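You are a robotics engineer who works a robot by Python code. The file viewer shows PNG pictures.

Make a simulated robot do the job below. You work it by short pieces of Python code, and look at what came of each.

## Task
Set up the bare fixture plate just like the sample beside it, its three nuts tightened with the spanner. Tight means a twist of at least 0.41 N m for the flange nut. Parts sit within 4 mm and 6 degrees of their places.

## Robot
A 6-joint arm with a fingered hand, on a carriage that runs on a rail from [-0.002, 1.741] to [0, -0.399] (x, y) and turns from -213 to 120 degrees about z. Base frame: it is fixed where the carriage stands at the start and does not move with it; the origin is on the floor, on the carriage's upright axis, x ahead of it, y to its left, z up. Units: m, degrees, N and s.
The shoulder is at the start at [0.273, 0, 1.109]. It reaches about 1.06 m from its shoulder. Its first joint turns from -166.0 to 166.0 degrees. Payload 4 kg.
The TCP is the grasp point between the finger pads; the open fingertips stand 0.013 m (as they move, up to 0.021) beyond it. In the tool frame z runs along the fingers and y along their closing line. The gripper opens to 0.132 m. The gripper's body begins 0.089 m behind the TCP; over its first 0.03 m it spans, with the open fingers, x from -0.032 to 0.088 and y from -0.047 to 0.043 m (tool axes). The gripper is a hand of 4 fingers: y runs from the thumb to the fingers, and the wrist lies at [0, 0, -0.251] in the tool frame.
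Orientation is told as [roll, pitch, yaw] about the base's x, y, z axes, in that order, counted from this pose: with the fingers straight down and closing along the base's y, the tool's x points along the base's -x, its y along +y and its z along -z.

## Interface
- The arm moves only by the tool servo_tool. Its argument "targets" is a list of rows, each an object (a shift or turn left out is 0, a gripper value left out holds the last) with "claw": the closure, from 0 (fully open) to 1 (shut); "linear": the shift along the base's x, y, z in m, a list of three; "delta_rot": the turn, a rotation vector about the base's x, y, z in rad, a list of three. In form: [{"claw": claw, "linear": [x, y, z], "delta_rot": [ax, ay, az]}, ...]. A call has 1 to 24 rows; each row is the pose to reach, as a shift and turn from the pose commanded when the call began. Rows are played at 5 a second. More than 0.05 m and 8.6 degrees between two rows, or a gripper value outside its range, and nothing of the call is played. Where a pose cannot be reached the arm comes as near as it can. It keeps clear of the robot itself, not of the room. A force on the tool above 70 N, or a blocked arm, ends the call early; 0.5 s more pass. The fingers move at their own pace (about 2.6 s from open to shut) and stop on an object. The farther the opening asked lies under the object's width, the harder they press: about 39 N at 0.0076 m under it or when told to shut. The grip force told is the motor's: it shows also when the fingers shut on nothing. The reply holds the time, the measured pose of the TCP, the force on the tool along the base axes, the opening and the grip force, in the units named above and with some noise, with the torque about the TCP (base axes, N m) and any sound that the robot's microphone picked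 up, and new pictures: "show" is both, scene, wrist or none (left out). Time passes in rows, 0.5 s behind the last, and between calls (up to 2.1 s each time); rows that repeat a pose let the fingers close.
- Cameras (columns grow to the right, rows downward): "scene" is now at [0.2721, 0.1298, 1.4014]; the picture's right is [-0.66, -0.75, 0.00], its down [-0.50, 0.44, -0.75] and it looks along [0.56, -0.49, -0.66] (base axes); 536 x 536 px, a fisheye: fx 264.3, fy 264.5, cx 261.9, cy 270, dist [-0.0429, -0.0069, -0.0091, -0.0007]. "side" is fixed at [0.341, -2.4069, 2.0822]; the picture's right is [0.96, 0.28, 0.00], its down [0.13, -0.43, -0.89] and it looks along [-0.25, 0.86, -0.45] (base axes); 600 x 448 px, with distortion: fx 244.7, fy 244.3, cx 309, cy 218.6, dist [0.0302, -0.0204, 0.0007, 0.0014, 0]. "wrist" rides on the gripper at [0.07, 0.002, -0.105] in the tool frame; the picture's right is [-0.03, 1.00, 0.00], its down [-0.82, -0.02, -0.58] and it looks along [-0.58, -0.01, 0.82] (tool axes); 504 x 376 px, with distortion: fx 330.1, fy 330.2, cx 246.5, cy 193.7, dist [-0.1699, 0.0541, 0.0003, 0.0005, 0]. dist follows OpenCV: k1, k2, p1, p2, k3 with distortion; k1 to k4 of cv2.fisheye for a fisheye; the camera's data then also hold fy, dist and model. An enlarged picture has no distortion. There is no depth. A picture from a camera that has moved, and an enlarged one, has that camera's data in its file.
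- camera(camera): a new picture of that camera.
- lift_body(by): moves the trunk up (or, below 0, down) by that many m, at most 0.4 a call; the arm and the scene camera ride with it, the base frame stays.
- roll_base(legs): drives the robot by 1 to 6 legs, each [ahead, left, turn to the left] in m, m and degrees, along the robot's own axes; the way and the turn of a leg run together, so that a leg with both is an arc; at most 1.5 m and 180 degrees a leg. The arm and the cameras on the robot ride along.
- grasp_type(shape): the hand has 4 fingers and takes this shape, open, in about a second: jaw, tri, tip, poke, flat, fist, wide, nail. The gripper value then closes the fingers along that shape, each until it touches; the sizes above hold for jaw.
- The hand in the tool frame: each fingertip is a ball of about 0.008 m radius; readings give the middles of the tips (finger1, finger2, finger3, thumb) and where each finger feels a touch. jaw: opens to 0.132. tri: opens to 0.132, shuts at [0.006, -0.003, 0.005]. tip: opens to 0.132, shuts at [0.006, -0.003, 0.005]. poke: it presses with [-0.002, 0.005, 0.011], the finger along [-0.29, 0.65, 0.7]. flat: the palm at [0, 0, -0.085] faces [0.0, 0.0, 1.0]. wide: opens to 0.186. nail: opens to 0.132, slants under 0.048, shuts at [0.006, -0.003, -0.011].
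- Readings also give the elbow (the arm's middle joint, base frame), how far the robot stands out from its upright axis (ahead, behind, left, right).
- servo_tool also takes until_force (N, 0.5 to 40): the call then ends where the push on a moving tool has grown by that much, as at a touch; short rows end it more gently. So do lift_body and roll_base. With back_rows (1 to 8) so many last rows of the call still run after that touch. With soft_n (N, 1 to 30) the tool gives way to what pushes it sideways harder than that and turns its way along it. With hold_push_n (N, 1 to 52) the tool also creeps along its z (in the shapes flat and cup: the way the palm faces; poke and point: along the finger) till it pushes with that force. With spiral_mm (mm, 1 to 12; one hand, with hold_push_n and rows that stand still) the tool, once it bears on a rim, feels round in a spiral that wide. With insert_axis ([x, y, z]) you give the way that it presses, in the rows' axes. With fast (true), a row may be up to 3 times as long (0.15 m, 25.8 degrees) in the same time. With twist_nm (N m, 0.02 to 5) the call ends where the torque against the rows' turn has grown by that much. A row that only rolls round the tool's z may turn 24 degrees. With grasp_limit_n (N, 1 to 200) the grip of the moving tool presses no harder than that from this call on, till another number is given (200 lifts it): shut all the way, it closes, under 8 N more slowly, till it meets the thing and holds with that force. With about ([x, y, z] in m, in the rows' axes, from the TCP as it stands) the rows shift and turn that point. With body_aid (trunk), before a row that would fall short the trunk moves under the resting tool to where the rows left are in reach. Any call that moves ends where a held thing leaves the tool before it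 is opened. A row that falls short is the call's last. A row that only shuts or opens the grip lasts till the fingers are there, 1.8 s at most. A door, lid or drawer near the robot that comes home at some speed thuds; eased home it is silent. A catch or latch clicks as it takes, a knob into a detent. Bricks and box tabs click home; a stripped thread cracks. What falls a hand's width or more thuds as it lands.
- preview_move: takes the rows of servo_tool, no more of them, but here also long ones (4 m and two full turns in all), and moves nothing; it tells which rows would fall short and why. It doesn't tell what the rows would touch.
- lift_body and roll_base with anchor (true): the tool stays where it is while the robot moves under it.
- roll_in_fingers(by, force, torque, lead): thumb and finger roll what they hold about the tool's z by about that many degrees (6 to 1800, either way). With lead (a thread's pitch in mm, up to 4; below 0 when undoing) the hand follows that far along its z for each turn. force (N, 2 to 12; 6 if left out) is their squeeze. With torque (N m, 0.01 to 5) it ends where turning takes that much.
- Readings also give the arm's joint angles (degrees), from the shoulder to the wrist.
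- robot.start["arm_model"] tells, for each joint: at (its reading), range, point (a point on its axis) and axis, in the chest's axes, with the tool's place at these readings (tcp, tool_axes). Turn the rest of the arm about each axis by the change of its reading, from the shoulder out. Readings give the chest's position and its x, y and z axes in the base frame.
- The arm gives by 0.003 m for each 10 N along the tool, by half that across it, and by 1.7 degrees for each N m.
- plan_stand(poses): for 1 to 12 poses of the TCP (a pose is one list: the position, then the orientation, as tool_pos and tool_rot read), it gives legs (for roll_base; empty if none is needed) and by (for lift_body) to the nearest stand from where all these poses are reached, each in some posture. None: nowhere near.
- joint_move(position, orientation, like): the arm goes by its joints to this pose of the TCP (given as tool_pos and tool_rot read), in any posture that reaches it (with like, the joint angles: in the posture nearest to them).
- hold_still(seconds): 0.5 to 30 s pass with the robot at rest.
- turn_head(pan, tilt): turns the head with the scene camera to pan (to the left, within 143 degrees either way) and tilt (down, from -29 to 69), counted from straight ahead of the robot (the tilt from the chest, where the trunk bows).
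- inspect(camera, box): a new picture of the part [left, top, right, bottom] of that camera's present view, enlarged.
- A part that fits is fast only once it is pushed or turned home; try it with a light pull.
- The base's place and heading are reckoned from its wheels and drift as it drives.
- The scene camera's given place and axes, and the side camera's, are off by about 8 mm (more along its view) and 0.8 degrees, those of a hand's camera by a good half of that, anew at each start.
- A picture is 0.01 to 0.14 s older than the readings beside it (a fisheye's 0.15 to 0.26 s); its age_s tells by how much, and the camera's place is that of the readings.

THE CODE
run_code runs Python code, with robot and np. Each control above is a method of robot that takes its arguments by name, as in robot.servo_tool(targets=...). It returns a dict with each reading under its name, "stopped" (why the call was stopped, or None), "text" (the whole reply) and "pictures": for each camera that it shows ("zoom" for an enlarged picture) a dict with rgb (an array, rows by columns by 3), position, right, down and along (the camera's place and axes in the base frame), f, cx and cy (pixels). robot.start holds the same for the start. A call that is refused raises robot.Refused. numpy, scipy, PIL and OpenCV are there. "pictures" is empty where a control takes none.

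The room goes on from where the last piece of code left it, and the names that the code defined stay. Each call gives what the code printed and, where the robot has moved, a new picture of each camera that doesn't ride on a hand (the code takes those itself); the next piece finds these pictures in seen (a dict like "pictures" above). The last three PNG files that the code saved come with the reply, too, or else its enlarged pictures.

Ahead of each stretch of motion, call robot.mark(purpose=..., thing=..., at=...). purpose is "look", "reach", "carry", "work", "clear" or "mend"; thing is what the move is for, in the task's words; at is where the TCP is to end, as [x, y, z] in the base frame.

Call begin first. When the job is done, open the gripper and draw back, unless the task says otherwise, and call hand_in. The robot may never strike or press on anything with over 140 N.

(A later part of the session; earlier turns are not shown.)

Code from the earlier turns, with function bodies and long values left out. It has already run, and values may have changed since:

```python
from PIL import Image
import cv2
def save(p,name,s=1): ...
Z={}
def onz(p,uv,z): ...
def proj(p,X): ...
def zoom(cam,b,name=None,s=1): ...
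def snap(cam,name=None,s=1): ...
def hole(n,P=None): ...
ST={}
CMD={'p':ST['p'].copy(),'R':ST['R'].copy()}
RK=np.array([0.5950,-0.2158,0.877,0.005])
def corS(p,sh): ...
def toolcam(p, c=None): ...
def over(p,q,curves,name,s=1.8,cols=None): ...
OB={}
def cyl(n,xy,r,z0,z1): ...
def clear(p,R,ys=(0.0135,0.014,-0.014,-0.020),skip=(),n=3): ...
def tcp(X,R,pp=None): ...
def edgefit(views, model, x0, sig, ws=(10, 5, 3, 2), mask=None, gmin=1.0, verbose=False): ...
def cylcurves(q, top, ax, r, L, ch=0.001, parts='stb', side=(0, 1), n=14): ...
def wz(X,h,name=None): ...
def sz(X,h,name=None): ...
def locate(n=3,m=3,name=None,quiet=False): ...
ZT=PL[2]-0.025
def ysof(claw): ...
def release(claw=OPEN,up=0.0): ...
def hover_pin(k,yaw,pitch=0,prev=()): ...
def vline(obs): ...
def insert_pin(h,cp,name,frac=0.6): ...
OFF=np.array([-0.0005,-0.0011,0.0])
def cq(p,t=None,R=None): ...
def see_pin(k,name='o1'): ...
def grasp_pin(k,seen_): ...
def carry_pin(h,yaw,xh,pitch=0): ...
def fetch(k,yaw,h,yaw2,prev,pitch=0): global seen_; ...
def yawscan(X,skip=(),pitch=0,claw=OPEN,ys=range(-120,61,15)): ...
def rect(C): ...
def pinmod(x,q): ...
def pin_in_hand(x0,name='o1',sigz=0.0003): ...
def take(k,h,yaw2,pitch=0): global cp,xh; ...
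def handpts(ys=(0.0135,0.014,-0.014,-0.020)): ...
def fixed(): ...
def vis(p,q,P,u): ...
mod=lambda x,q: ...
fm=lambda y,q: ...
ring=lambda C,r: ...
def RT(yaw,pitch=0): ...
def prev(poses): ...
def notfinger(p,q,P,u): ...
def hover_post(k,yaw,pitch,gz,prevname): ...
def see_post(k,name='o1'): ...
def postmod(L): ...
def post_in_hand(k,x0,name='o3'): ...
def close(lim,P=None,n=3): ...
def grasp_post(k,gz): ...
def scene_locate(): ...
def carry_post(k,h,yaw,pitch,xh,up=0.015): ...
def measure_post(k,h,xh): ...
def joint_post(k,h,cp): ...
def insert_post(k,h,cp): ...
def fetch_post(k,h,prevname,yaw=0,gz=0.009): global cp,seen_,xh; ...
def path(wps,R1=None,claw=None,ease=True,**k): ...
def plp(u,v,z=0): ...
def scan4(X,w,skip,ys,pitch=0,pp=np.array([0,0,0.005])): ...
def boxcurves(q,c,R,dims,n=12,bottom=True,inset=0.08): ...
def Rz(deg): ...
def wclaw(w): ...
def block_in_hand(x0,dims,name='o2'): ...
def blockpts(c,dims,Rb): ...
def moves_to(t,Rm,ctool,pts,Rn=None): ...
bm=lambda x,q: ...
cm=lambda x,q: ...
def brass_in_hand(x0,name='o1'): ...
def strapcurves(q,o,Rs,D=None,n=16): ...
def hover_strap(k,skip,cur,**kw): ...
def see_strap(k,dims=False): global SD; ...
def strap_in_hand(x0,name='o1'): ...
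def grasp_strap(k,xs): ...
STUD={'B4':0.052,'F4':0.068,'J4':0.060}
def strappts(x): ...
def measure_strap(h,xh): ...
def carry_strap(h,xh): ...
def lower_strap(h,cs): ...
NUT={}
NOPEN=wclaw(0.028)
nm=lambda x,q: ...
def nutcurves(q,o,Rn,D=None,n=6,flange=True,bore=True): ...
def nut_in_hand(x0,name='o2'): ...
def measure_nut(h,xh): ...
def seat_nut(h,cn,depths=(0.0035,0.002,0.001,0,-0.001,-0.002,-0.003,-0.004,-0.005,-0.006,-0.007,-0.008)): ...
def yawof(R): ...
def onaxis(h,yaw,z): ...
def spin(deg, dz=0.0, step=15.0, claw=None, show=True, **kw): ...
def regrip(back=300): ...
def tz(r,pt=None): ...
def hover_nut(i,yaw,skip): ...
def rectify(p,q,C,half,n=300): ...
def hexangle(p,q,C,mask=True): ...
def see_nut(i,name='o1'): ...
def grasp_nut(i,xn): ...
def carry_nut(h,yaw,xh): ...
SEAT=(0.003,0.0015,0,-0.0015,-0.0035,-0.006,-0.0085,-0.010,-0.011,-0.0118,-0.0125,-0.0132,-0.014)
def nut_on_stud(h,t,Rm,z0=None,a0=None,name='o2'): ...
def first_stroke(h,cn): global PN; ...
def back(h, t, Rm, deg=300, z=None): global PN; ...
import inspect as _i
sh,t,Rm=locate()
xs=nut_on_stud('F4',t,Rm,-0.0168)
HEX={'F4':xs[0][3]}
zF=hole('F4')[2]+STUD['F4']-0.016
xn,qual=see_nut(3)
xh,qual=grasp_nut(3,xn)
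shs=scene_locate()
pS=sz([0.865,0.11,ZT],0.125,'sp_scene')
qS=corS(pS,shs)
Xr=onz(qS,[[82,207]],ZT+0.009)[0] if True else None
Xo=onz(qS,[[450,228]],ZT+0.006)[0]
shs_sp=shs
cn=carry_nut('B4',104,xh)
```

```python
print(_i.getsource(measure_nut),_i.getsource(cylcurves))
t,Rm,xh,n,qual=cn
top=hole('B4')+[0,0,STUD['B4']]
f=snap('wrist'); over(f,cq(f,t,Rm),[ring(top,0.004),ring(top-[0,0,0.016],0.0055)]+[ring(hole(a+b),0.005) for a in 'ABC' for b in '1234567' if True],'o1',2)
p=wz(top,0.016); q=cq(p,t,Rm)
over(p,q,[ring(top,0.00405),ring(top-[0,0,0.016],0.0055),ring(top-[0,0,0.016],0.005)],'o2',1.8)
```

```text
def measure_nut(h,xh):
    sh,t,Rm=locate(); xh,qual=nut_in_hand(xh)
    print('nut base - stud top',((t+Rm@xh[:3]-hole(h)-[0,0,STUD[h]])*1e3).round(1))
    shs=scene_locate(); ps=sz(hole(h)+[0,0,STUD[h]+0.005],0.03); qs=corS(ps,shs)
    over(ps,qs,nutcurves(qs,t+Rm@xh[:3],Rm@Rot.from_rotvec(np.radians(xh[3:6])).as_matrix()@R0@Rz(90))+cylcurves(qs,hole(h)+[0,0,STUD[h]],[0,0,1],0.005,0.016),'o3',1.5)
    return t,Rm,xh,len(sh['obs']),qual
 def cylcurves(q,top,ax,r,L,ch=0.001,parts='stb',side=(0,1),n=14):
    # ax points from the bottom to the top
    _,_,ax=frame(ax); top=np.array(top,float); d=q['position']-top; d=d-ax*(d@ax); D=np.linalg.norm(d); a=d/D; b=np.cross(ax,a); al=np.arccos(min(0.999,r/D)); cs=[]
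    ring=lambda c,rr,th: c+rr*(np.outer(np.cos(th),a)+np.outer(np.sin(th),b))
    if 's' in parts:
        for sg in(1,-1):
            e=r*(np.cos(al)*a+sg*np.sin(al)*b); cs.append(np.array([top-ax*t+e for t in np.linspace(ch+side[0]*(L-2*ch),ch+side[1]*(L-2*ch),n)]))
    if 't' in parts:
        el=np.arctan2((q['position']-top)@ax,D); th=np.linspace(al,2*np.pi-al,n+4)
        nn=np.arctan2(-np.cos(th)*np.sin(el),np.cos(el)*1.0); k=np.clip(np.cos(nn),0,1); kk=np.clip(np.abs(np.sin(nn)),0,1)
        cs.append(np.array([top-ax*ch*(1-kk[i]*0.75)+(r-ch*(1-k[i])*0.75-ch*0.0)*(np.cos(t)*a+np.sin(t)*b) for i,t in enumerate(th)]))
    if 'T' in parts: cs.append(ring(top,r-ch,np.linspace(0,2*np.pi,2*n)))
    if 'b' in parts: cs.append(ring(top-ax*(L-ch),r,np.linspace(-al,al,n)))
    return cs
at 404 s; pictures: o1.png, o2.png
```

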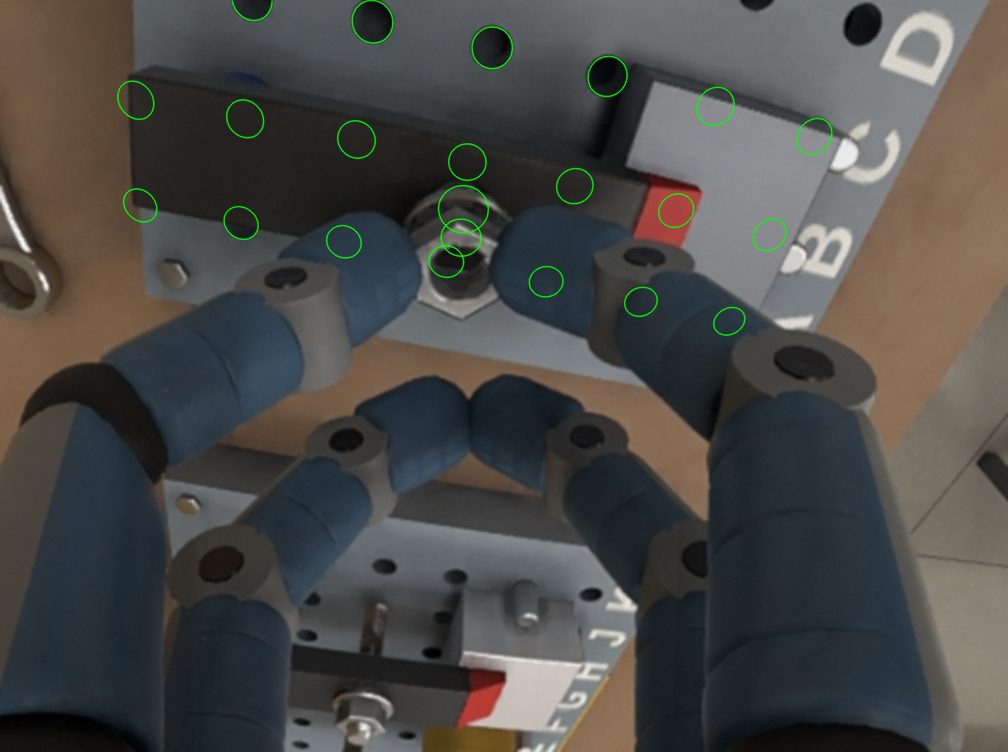

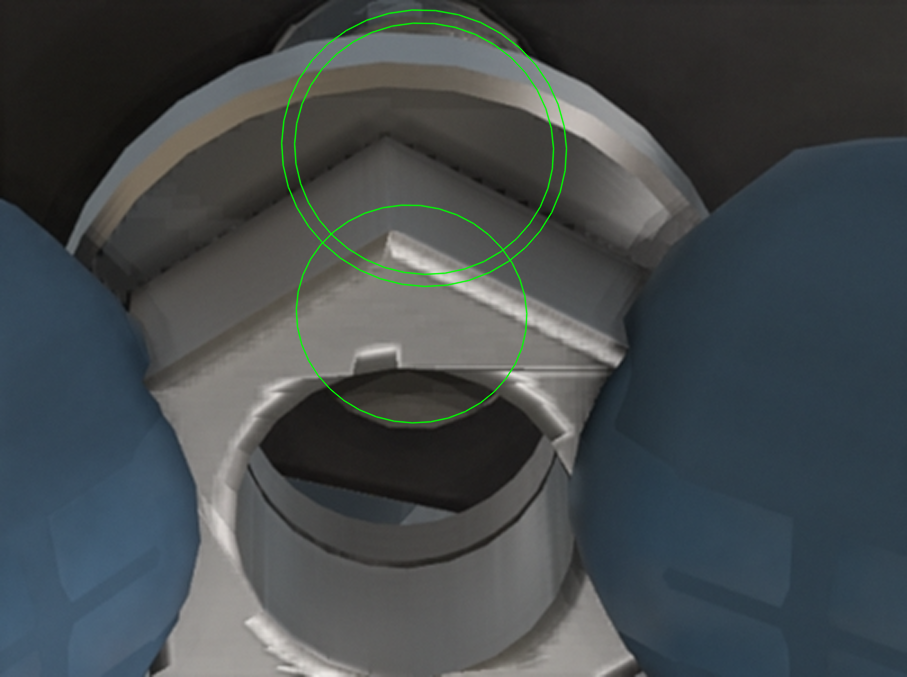

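```python
cn=seat_nut('B4',(t,Rm,xh,3,qual),depths=SEAT)
```

```text
t 407.0 pos [0.7301, 0.1536, 0.9404] rot [0.4, 0.3, 104.0] F [-0.9, 0.0, 0.4] T [-0.01, 0.06, 0.0] w 0.0101 gf 7.1 stop stopped in row 13: the force on the tool changed by as much as was asked; the commanded pose now lies on the row's line, as far along as the tool got
   tips [[0.0181, 0.0121, 0.0051], [-0.0181, 0.0062, 0.0049], [-0.0176, -0.0049, 0.0058], [0.0187, -0.0151, 0.0047]] joints [-44.8, 33.4, 0.0, 89.3, 0.0, 57.9, -149.1] 
   touch: [[0.0186, 0.0108, 0.0114], -, -, [0.0196, -0.01, 0.0048]] 
   joints allow a turn about the tool's z of: [320.0, -20.0] 
   stopped in row 13: the force on the tool changed by as much as was asked; the commanded pose now lies on the row's line, as far along as the tool got
holes 2 res 0.12 tool [0.7287 0.1541 0.9403] rot [  0.66   0.25 103.91] cmd-tool [ 1.4 -0.5  0.1]
nut in hand [18.4 -1.4 15.2] [ 0.3 -1.5 -0.3] (0.68, 74)
nut base - stud top [ -0.1   0.  -10.9]
at 407 s; pictures: scene, side, o2.png, o3.png
```

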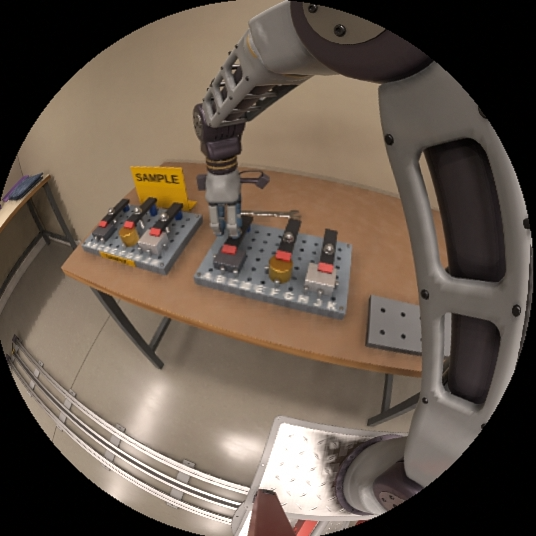

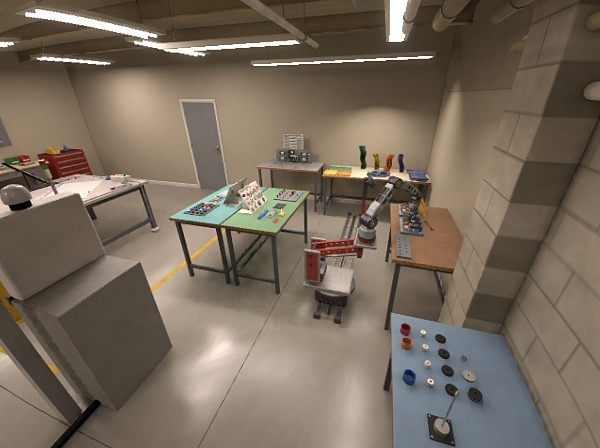

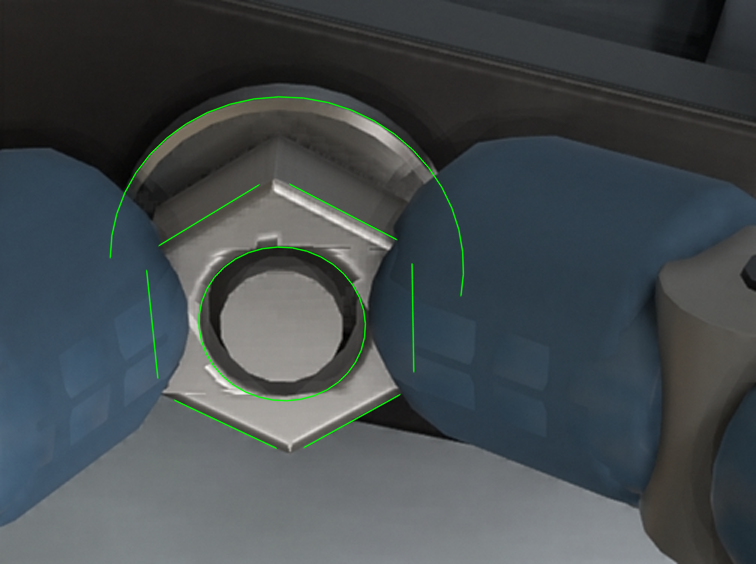

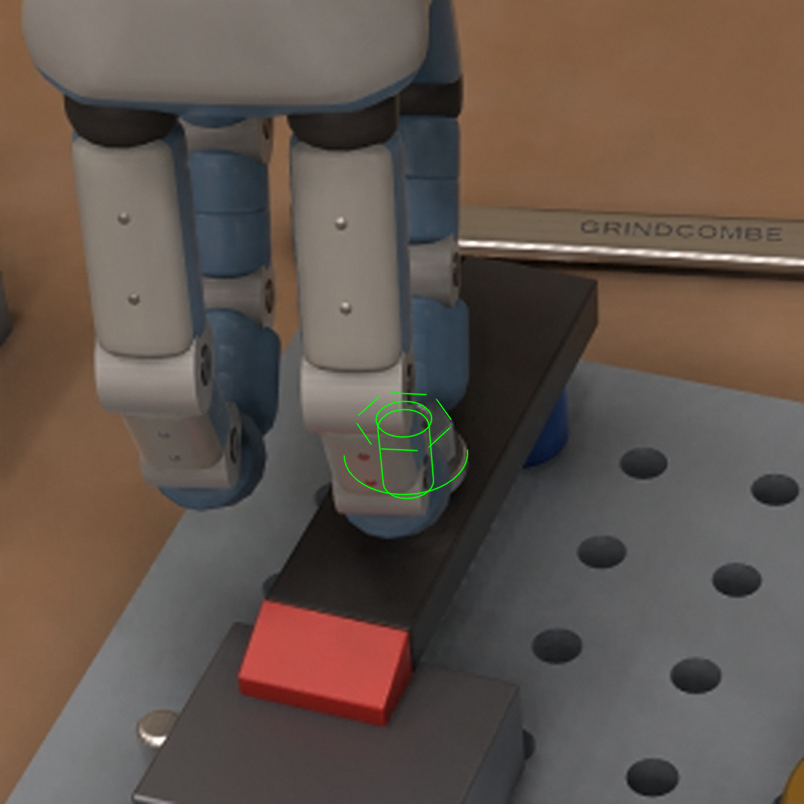

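```python
t,Rm,xs=first_stroke('B4',cn)
```

```text
axis in tool [ 0.0184 -0.0013  0.0051]
t 412.2 pos [0.7171, 0.1413, 0.9403] rot [0.2, 0.1, 163.6] F [-3.4, -0.1, 2.3] T [-0.09, -0.01, -0.01] w 0.0091 gf 6.7 stop None
   tips [[0.0177, 0.0132, 0.005], [-0.0181, 0.0062, 0.0049], [-0.0184, -0.0065, 0.0049], [0.0179, -0.0152, 0.0052]] joints [-44.9, 31.1, 0.0, 93.6, -0.3, 55.4, 151.6] 
   touch: [[0.0192, 0.0097, 0.0103], -, -, [0.0198, -0.0092, 0.005]] 
   joints allow a turn about the tool's z of: [20.0, -320.0]
-300.0
holes 5 res 0.18 tool [0.7159 0.1412 0.9393] rot [  0.35  -0.04 163.51] cmd-tool [ 1.8 -1.4 -0.3]
nut on stud: axis off [-0.3  0.2] base below stud top -13.49 flat normal 26.250000000000004 4.4 lag 12.7 (1.0, 36)
at 412 s; pictures: scene, side, o2.png
```

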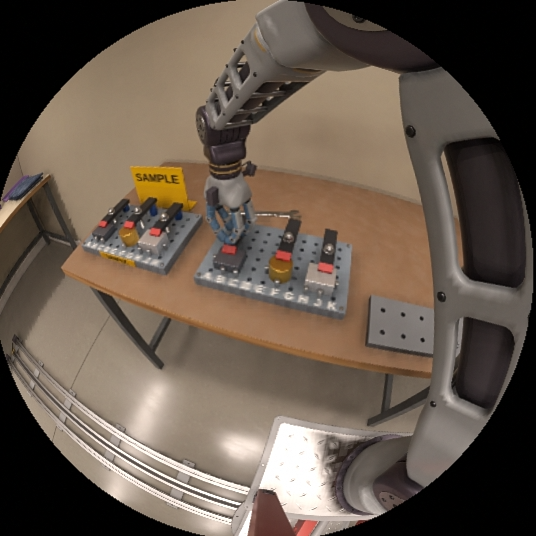

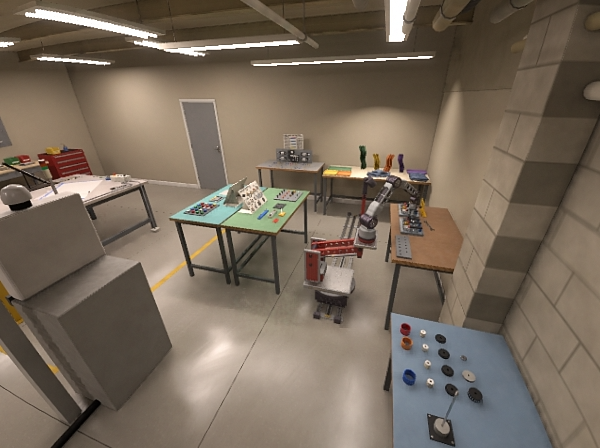

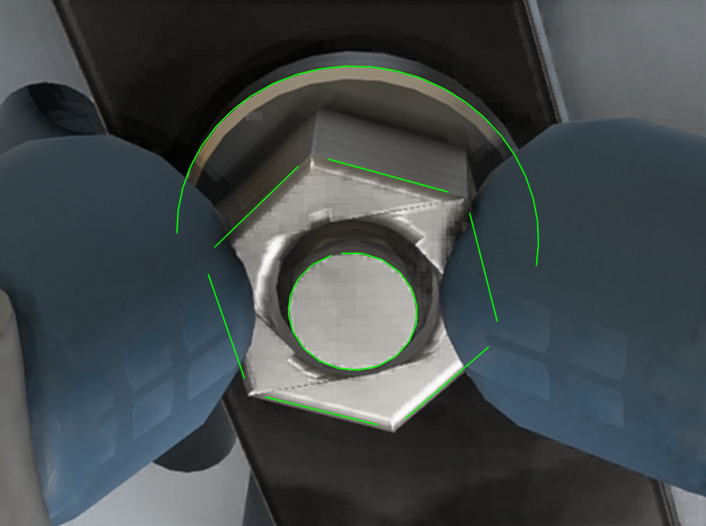

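```python
back('B4',t,Rm,308,z=0.9395)
r,done=spin(-300,-0.00125,step=13.1,twist_nm=0.12,fast=True); print(done)
sh,t,Rm=locate(); xs=nut_on_stud('B4',t,Rm,-0.0147)
```

```text
t 419.3 pos [0.7294, 0.1532, 0.9393] rot [0.4, 0.4, 111.9] F [0.6, 0.1, 0.7] T [0.02, 0.01, 0.05] w 0.0086 gf 5.2 stop None
   tips [[0.0184, 0.0166, 0.0051], [-0.0176, 0.0055, 0.0058], [-0.019, -0.0084, 0.0058], [0.0179, -0.0148, 0.0045]] joints [-44.8, 33.3, 0.0, 89.8, -0.3, 57.3, -157.0] 
   mean force: [0.16, -0.15, 0.3] 
   touch: [[0.0176, 0.0121, 0.0102], -, -, [0.0185, -0.0081, 0.0071]] 
   joints allow a turn about the tool's z of: [330.0, -10.0]
t 424.5 pos [0.7179, 0.1398, 0.9387] rot [0.2, 0.1, 171.7] F [-4.0, 1.5, 1.9] T [-0.06, -0.02, 0.02] w 0.0076 gf 6.7 stop None
   tips [[0.0177, 0.014, 0.0052], [-0.0179, 0.0052, 0.0046], [-0.0185, -0.0071, 0.0051], [0.0179, -0.0139, 0.0052]] joints [-44.6, 31.0, 0.0, 93.9, -0.2, 55.1, 143.0] 
   touch: [[0.0185, 0.0102, 0.008], -, -, [0.0191, -0.0085, 0.0051]] 
   joints allow a turn about the tool's z of: [30.0, -310.0]
-300.0
holes 5 res 0.23 tool [0.717  0.1389 0.9385] rot [  0.25  -0.02 171.69] cmd-tool [ 1.5 -1.2 -0.6]
nut on stud: axis off [-0.5  0.2] base below stud top -14.81 flat normal 30.750000000000004 4.3 lag 9.1 (0.97, 35)
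at 425 s; pictures: scene, side, o2.png
```

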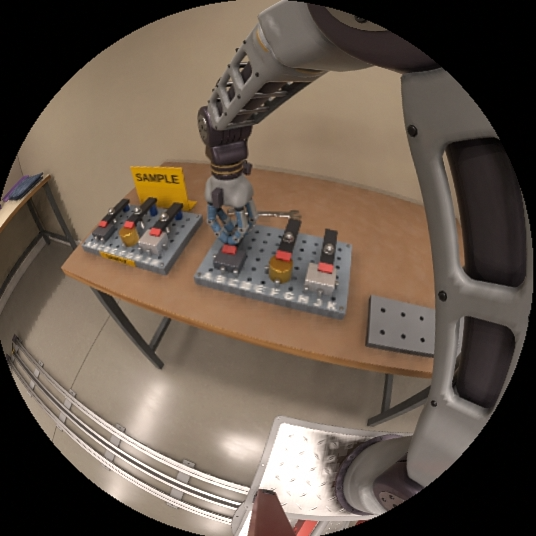

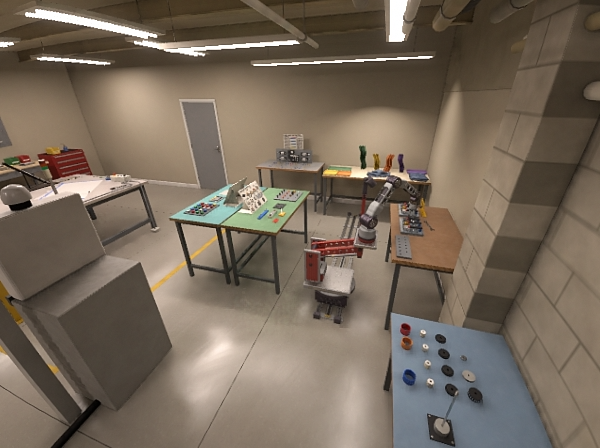

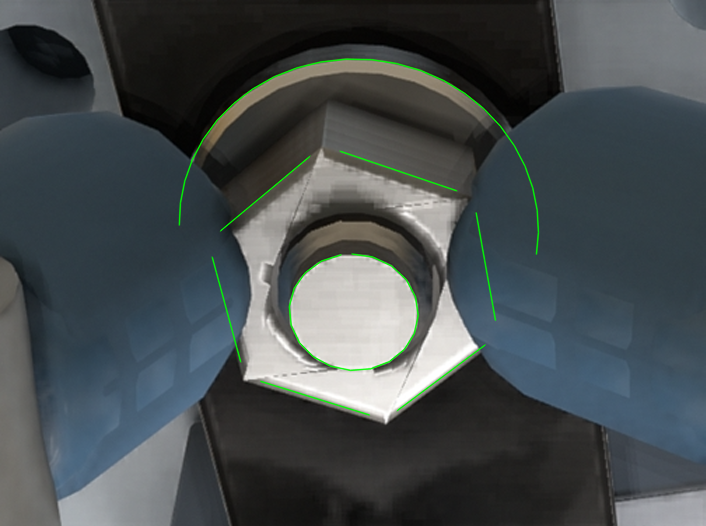

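```python
back('B4',t,Rm,303,z=0.9388)
r,done=spin(-300,-0.00125,step=13.1,twist_nm=0.12,fast=True); print(done)
sh,t,Rm=locate(); xs=nut_on_stud('B4',t,Rm,-0.016)
```

```text
t 432.2 pos [0.728, 0.1528, 0.9384] rot [0.2, 0.3, 114.7] F [-0.6, 0.5, 0.3] T [-0.06, 0.05, 0.0] w 0.0104 gf 6.8 stop None
   tips [[0.0183, 0.0147, 0.0046], [-0.018, 0.0045, 0.0043], [-0.0175, -0.0053, 0.0037], [0.018, -0.0139, 0.005]] joints [-44.9, 33.2, 0.0, 90.1, -0.3, 57.0, -159.6] 
   mean force: [-0.23, -0.21, 0.26] 
   touch: [[0.0177, 0.0102, 0.0069], -, -, [0.0186, -0.0083, 0.0048]] 
   joints allow a turn about the tool's z of: [330.0, -10.0]
t 437.4 pos [0.717, 0.1384, 0.9384] rot [0.2, 0.1, 174.8] F [-1.7, 1.2, -0.7] T [0.02, 0.02, 0.07] w 0.0098 gf 7.1 stop None
   tips [[0.0179, 0.0139, 0.0051], [-0.018, 0.0045, 0.0043], [-0.0175, -0.0053, 0.0037], [0.018, -0.0139, 0.005]] joints [-44.6, 31.0, 0.0, 94.2, -0.3, 55.0, 140.0] 
   touch: [[0.0184, 0.009, 0.0055], -, -, [0.0192, -0.0088, 0.0056]] 
   joints allow a turn about the tool's z of: [30.0, -310.0]
-300.0
holes 5 res 0.09 tool [0.7163 0.1379 0.9373] rot [  0.3   -0.1  174.77] cmd-tool [ 1.8 -0.9 -0.3]
nut on stud: axis off [-0.4  0.1] base below stud top -16.08 flat normal 29.999999999999996 4.4 lag 5.2 (0.91, 35)
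at 437 s; pictures: scene, side, o2.png
```

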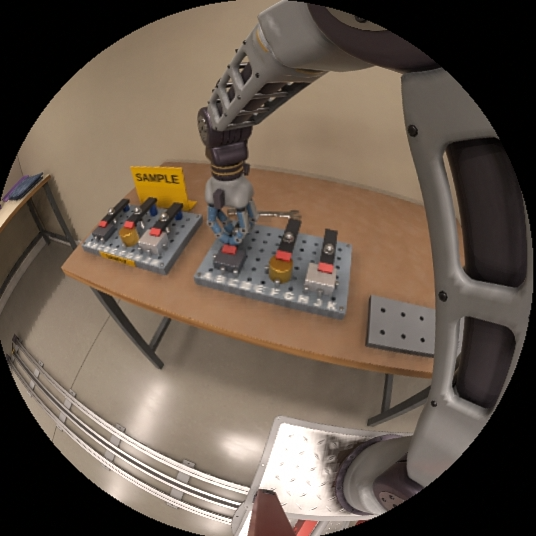

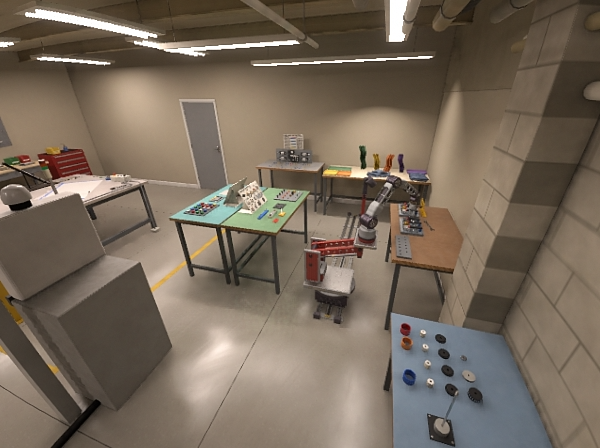

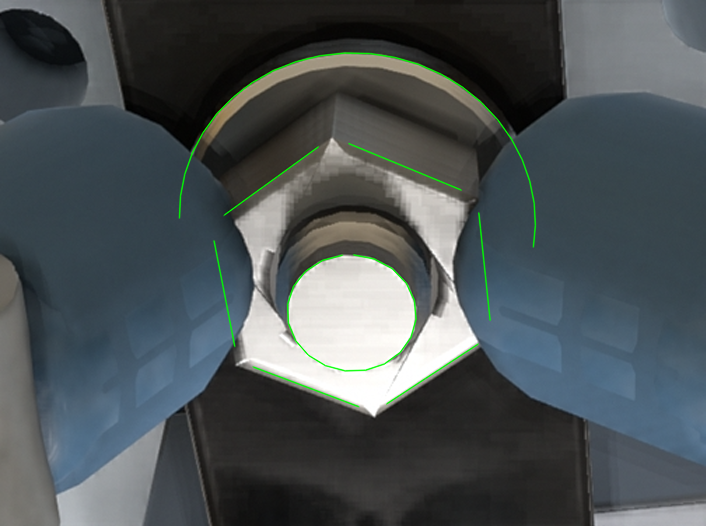

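```python
back('B4',t,Rm,240,z=0.9377)
sh,t,Rm=locate(); fA=snap('wrist'); VA=(t.copy(),Rm.copy()); save(fA,'o1.png',1.6)
try:
    pA=wz(Xr,0.03); save(pA,'o3.png',1.6)
except Exception as e: print(e)
r,done=spin(-195,-0.0003,step=8.5,twist_nm=0.1); print(done)
sh,t,Rm=locate(); xs=nut_on_stud('B4',t,Rm,-0.0168)
```

```text
t 443.6 pos [0.7473, 0.152, 0.9375] rot [0.3, 0.3, 54.8] F [0.5, 0.2, -0.1] T [0.02, 0.03, 0.02] w 0.0085 gf 7.2 stop None
   tips [[0.0182, 0.016, 0.0049], [-0.0177, 0.006, 0.0039], [-0.0184, -0.0061, 0.0039], [0.0182, -0.0133, 0.0048]] joints [-43.4, 34.8, 0.0, 87.4, 0.3, 58.2, -101.6] 
   mean force: [-0.01, 0.0, 0.08] 
   touch: [[0.0176, 0.0114, 0.0058], -, -, [0.0183, -0.0074, 0.0047]] 
   joints allow a turn about the tool's z of: [270.0, -70.0]
holes 4 res 0.21 tool [0.7463 0.1518 0.9367] rot [ 0.34  0.3  54.79] cmd-tool [ 0.4 -1.6  0.6]
t 451.1 pos [0.7246, 0.1225, 0.9365] rot [0.0, 0.2, -126.4] F [-3.6, 0.5, 0.0] T [0.01, 0.04, 0.07] w 0.0082 gf 6.9 stop stopped in row 23: the torque grew by the amount asked; the commanded pose is now the measured one
   tips [[0.0179, 0.0138, 0.0053], [-0.0177, 0.006, 0.0039], [-0.0184, -0.0061, 0.0039], [0.0173, -0.0145, 0.0049]] joints [-42.9, 30.1, 0.0, 95.8, 0.0, 53.8, 79.3] 
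   touch: [[0.0184, 0.0093, 0.0061], -, -, [0.0194, -0.0094, 0.0048]] 
   joints allow a turn about the tool's z of: [90.0, -250.0] 
   stopped in row 23: the torque grew by the amount asked; the commanded pose is now the measured one
-180.89999999999998
holes 5 res 0.4 tool [0.7236 0.1211 0.9363] rot [   0.1     0.1  -126.45] cmd-tool [ 2.  -0.1  0.8]
nut on stud: axis off [-0.3 -0.3] base below stud top -16.75 flat normal 31.0 4.1 lag 7.4 (0.97, 36)
at 451 s; pictures: scene, side, o1.png, o3.png, o2.png
```

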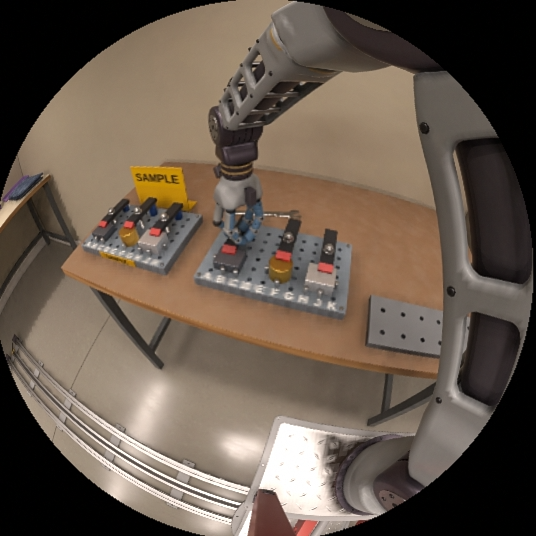

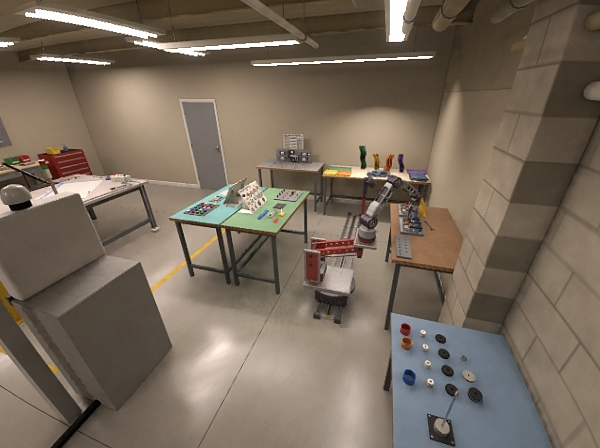

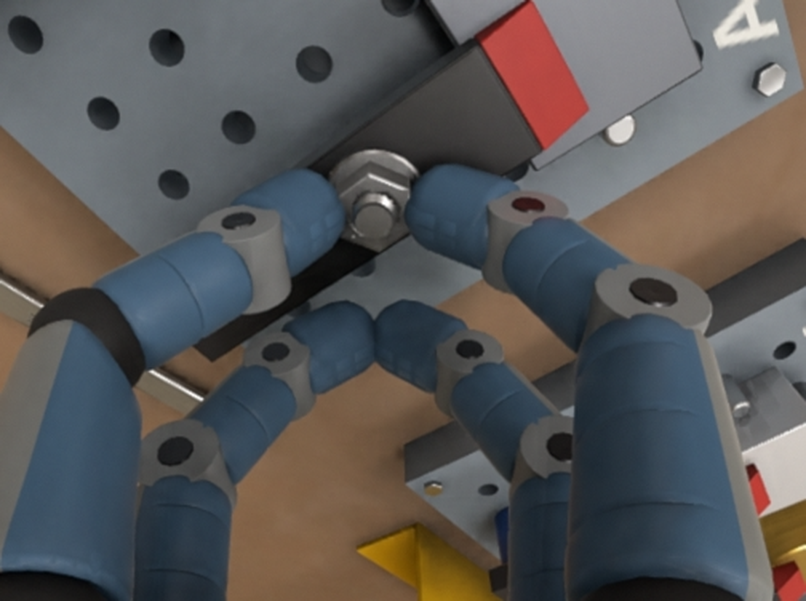

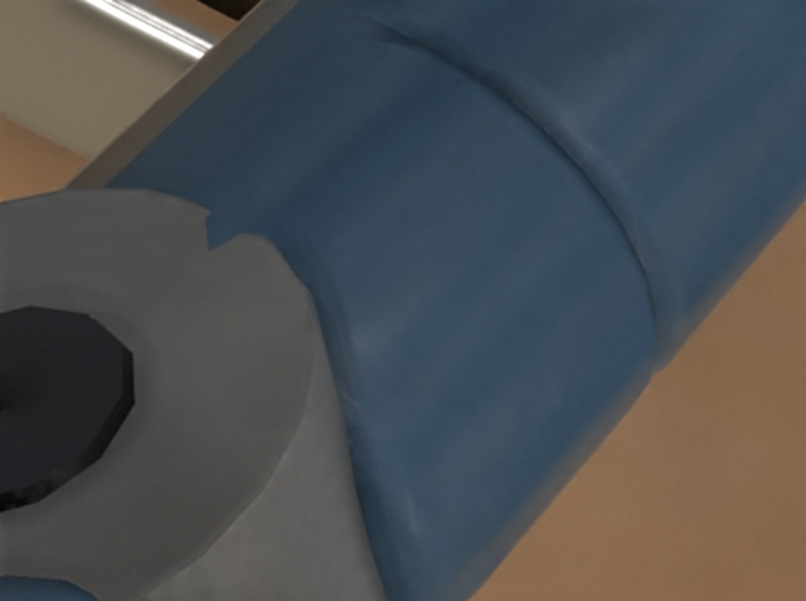

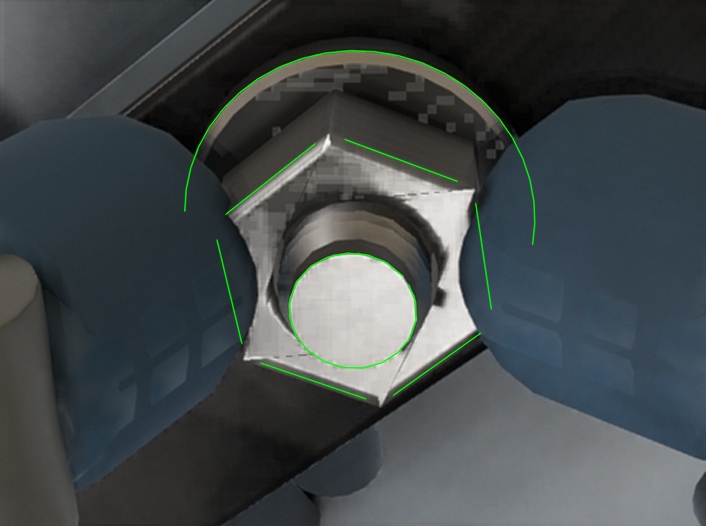

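```python
CMD['p'],CMD['R']=ST['p'].copy(),ST['R'].copy()
r,done=spin(-32,0,step=6); print(done)
sh,t,Rm=locate(); xs=nut_on_stud('B4',t,Rm,-0.0168)
save(Z['sp_ring'],'o1.png',1.6)
```

```text
t 453.0 pos [0.7183, 0.1304, 0.9371] rot [-0.3, 0.1, -158.1] F [-4.8, 2.2, -0.7] T [-0.03, 0.04, 0.14] w 0.0071 gf 7.1 stop None
   tips [[0.018, 0.0155, 0.0051], [-0.0177, 0.006, 0.0039], [-0.0184, -0.0061, 0.0039], [0.0183, -0.0137, 0.0052]] joints [-43.9, 30.3, 0.0, 95.6, 0.1, 54.0, 111.9] 
   touch: [[0.0176, 0.0103, 0.0055], -, -, [0.0189, -0.0096, 0.0058]] 
   joints allow a turn about the tool's z of: [60.0, -280.0]
-32.0
holes 5 res 0.21 tool [0.7175 0.1297 0.9369] rot [  -0.21   -0.12 -158.11] cmd-tool [ 1.1  0.7 -0.4]
nut on stud: axis off [-0.4 -0.1] base below stud top -17.02 flat normal 2.75 3.7 lag 10.9 (0.94, 36)
at 453 s; pictures: scene, side, o2.png, o1.png
```

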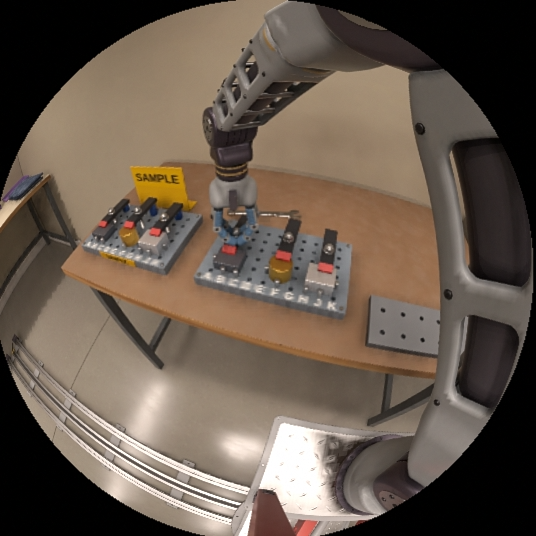

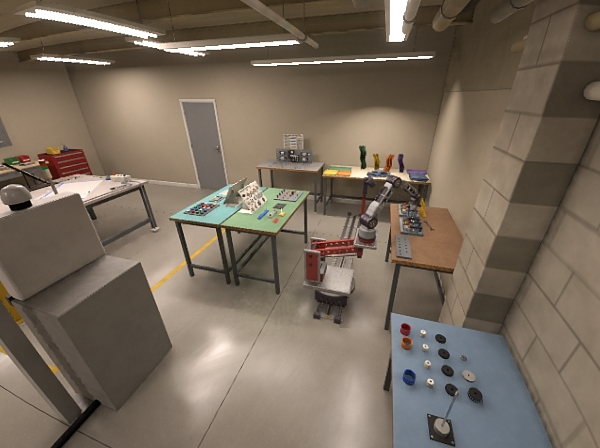

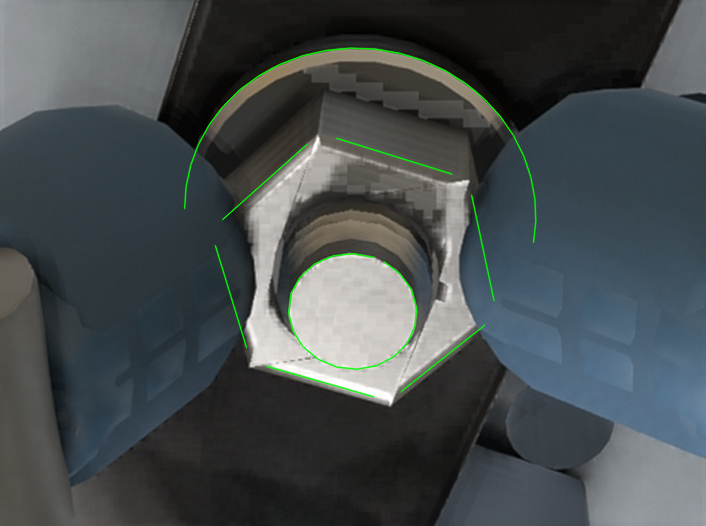

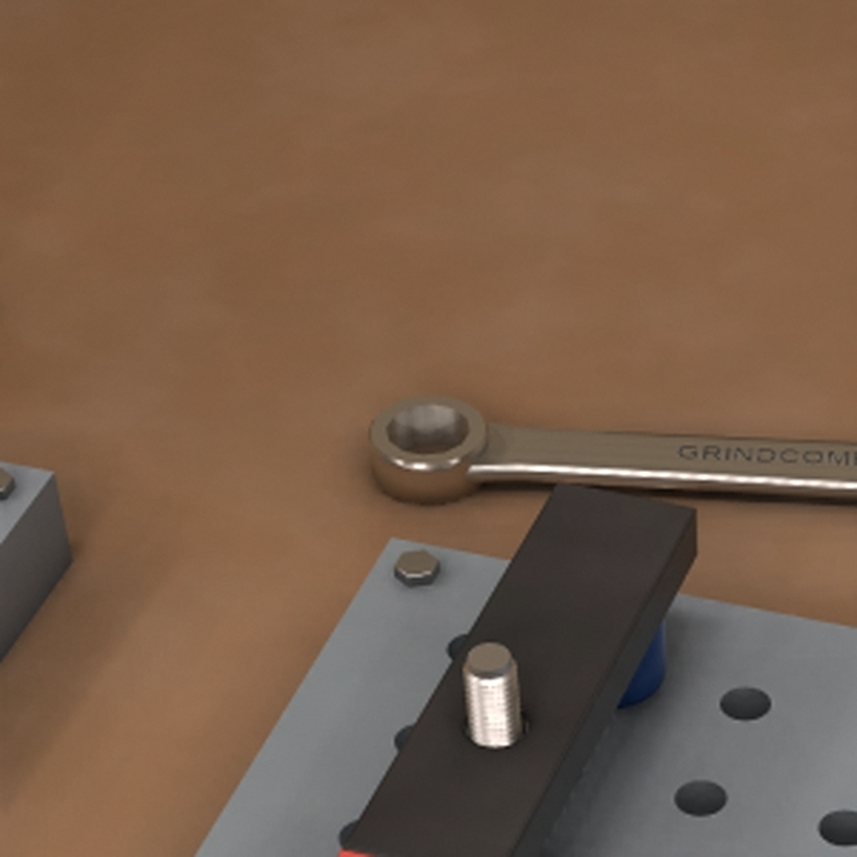

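```python
HEX['B4']=xs[0][3]
def topview(p,q,C,hx,hy,res=0.00025,yaw=0,name=None,grid=0.01):
    # image columns run along the direction 'yaw', rows along yaw-90
    a=np.array([np.cos(np.radians(yaw)),np.sin(np.radians(yaw)),0]); b=np.array([a[1],-a[0],0])
    U,V=np.meshgrid(np.arange(-hx,hx,res),np.arange(-hy,hy,res)); P=np.array(C)+U[...,None]*a+V[...,None]*b
    u=proj(q,P.reshape(-1,3)).reshape(*U.shape,2).astype(np.float32); im=cv2.remap(p['rgb'],u[...,0],u[...,1],cv2.INTER_CUBIC)
    if grid:
        for g in np.arange(-int(hx/grid),int(hx/grid)+1):
            for k in np.arange(-int(hy/grid),int(hy/grid)+1):
                cv2.circle(im,(int(round((hx+g*grid)/res)),int(round((hy+k*grid)/res))),2 if (g,k)==(0,0) else 1,(0,255,0) if g%5 else (255,0,0),-1)
    if name: Image.fromarray(im).save(name+'.png')
    return im
q=corS(pS,shs_sp); C=(Xr+Xo)/2; C[2]=ZT+0.009
topview(pS,q,C,0.12,0.03,0.0002,-77,'o1')
pr=Z['sp_ring']; qr=corS(pr,shs_sp)
def rm(x,q):
    c=np.array([x[0],x[1],ZT]); 
    return cylcurves(q,c+[0,0,x[3]],[0,0,1],x[2],x[3],ch=0.001,parts='stb')+[ring(c+[0,0,x[3]],x[4])]
x,qual=edgefit([(pr,qr)],rm,[Xr[0]-0.002,Xr[1]-0.002,0.014,0.011,0.0095],[.004,.004,.002,.003,.002],ws=(8,5,3,2)); print(x,qual)
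over(pr,qr,rm(x,qr),'o2',3)
im=np.array(Image.open('o2.png')); Image.fromarray(im[650:1050,600:1200]).resize((1200,800)).save('o2.png')
c=toolcam(snap('wrist')); print({k:c[k] for k in('position','along','down')})
```

```text
[0.8782 0.2097 0.0132 0.0132 0.0095] (0.78, 93)
{'position': array([ 0.0708,  0.0061, -0.1039]), 'along': array([-0.5858, -0.0079,  0.8104]), 'down': array([-0.8102, -0.016 , -0.5859])}
at 453 s; pictures: o1.png, o2.png
```

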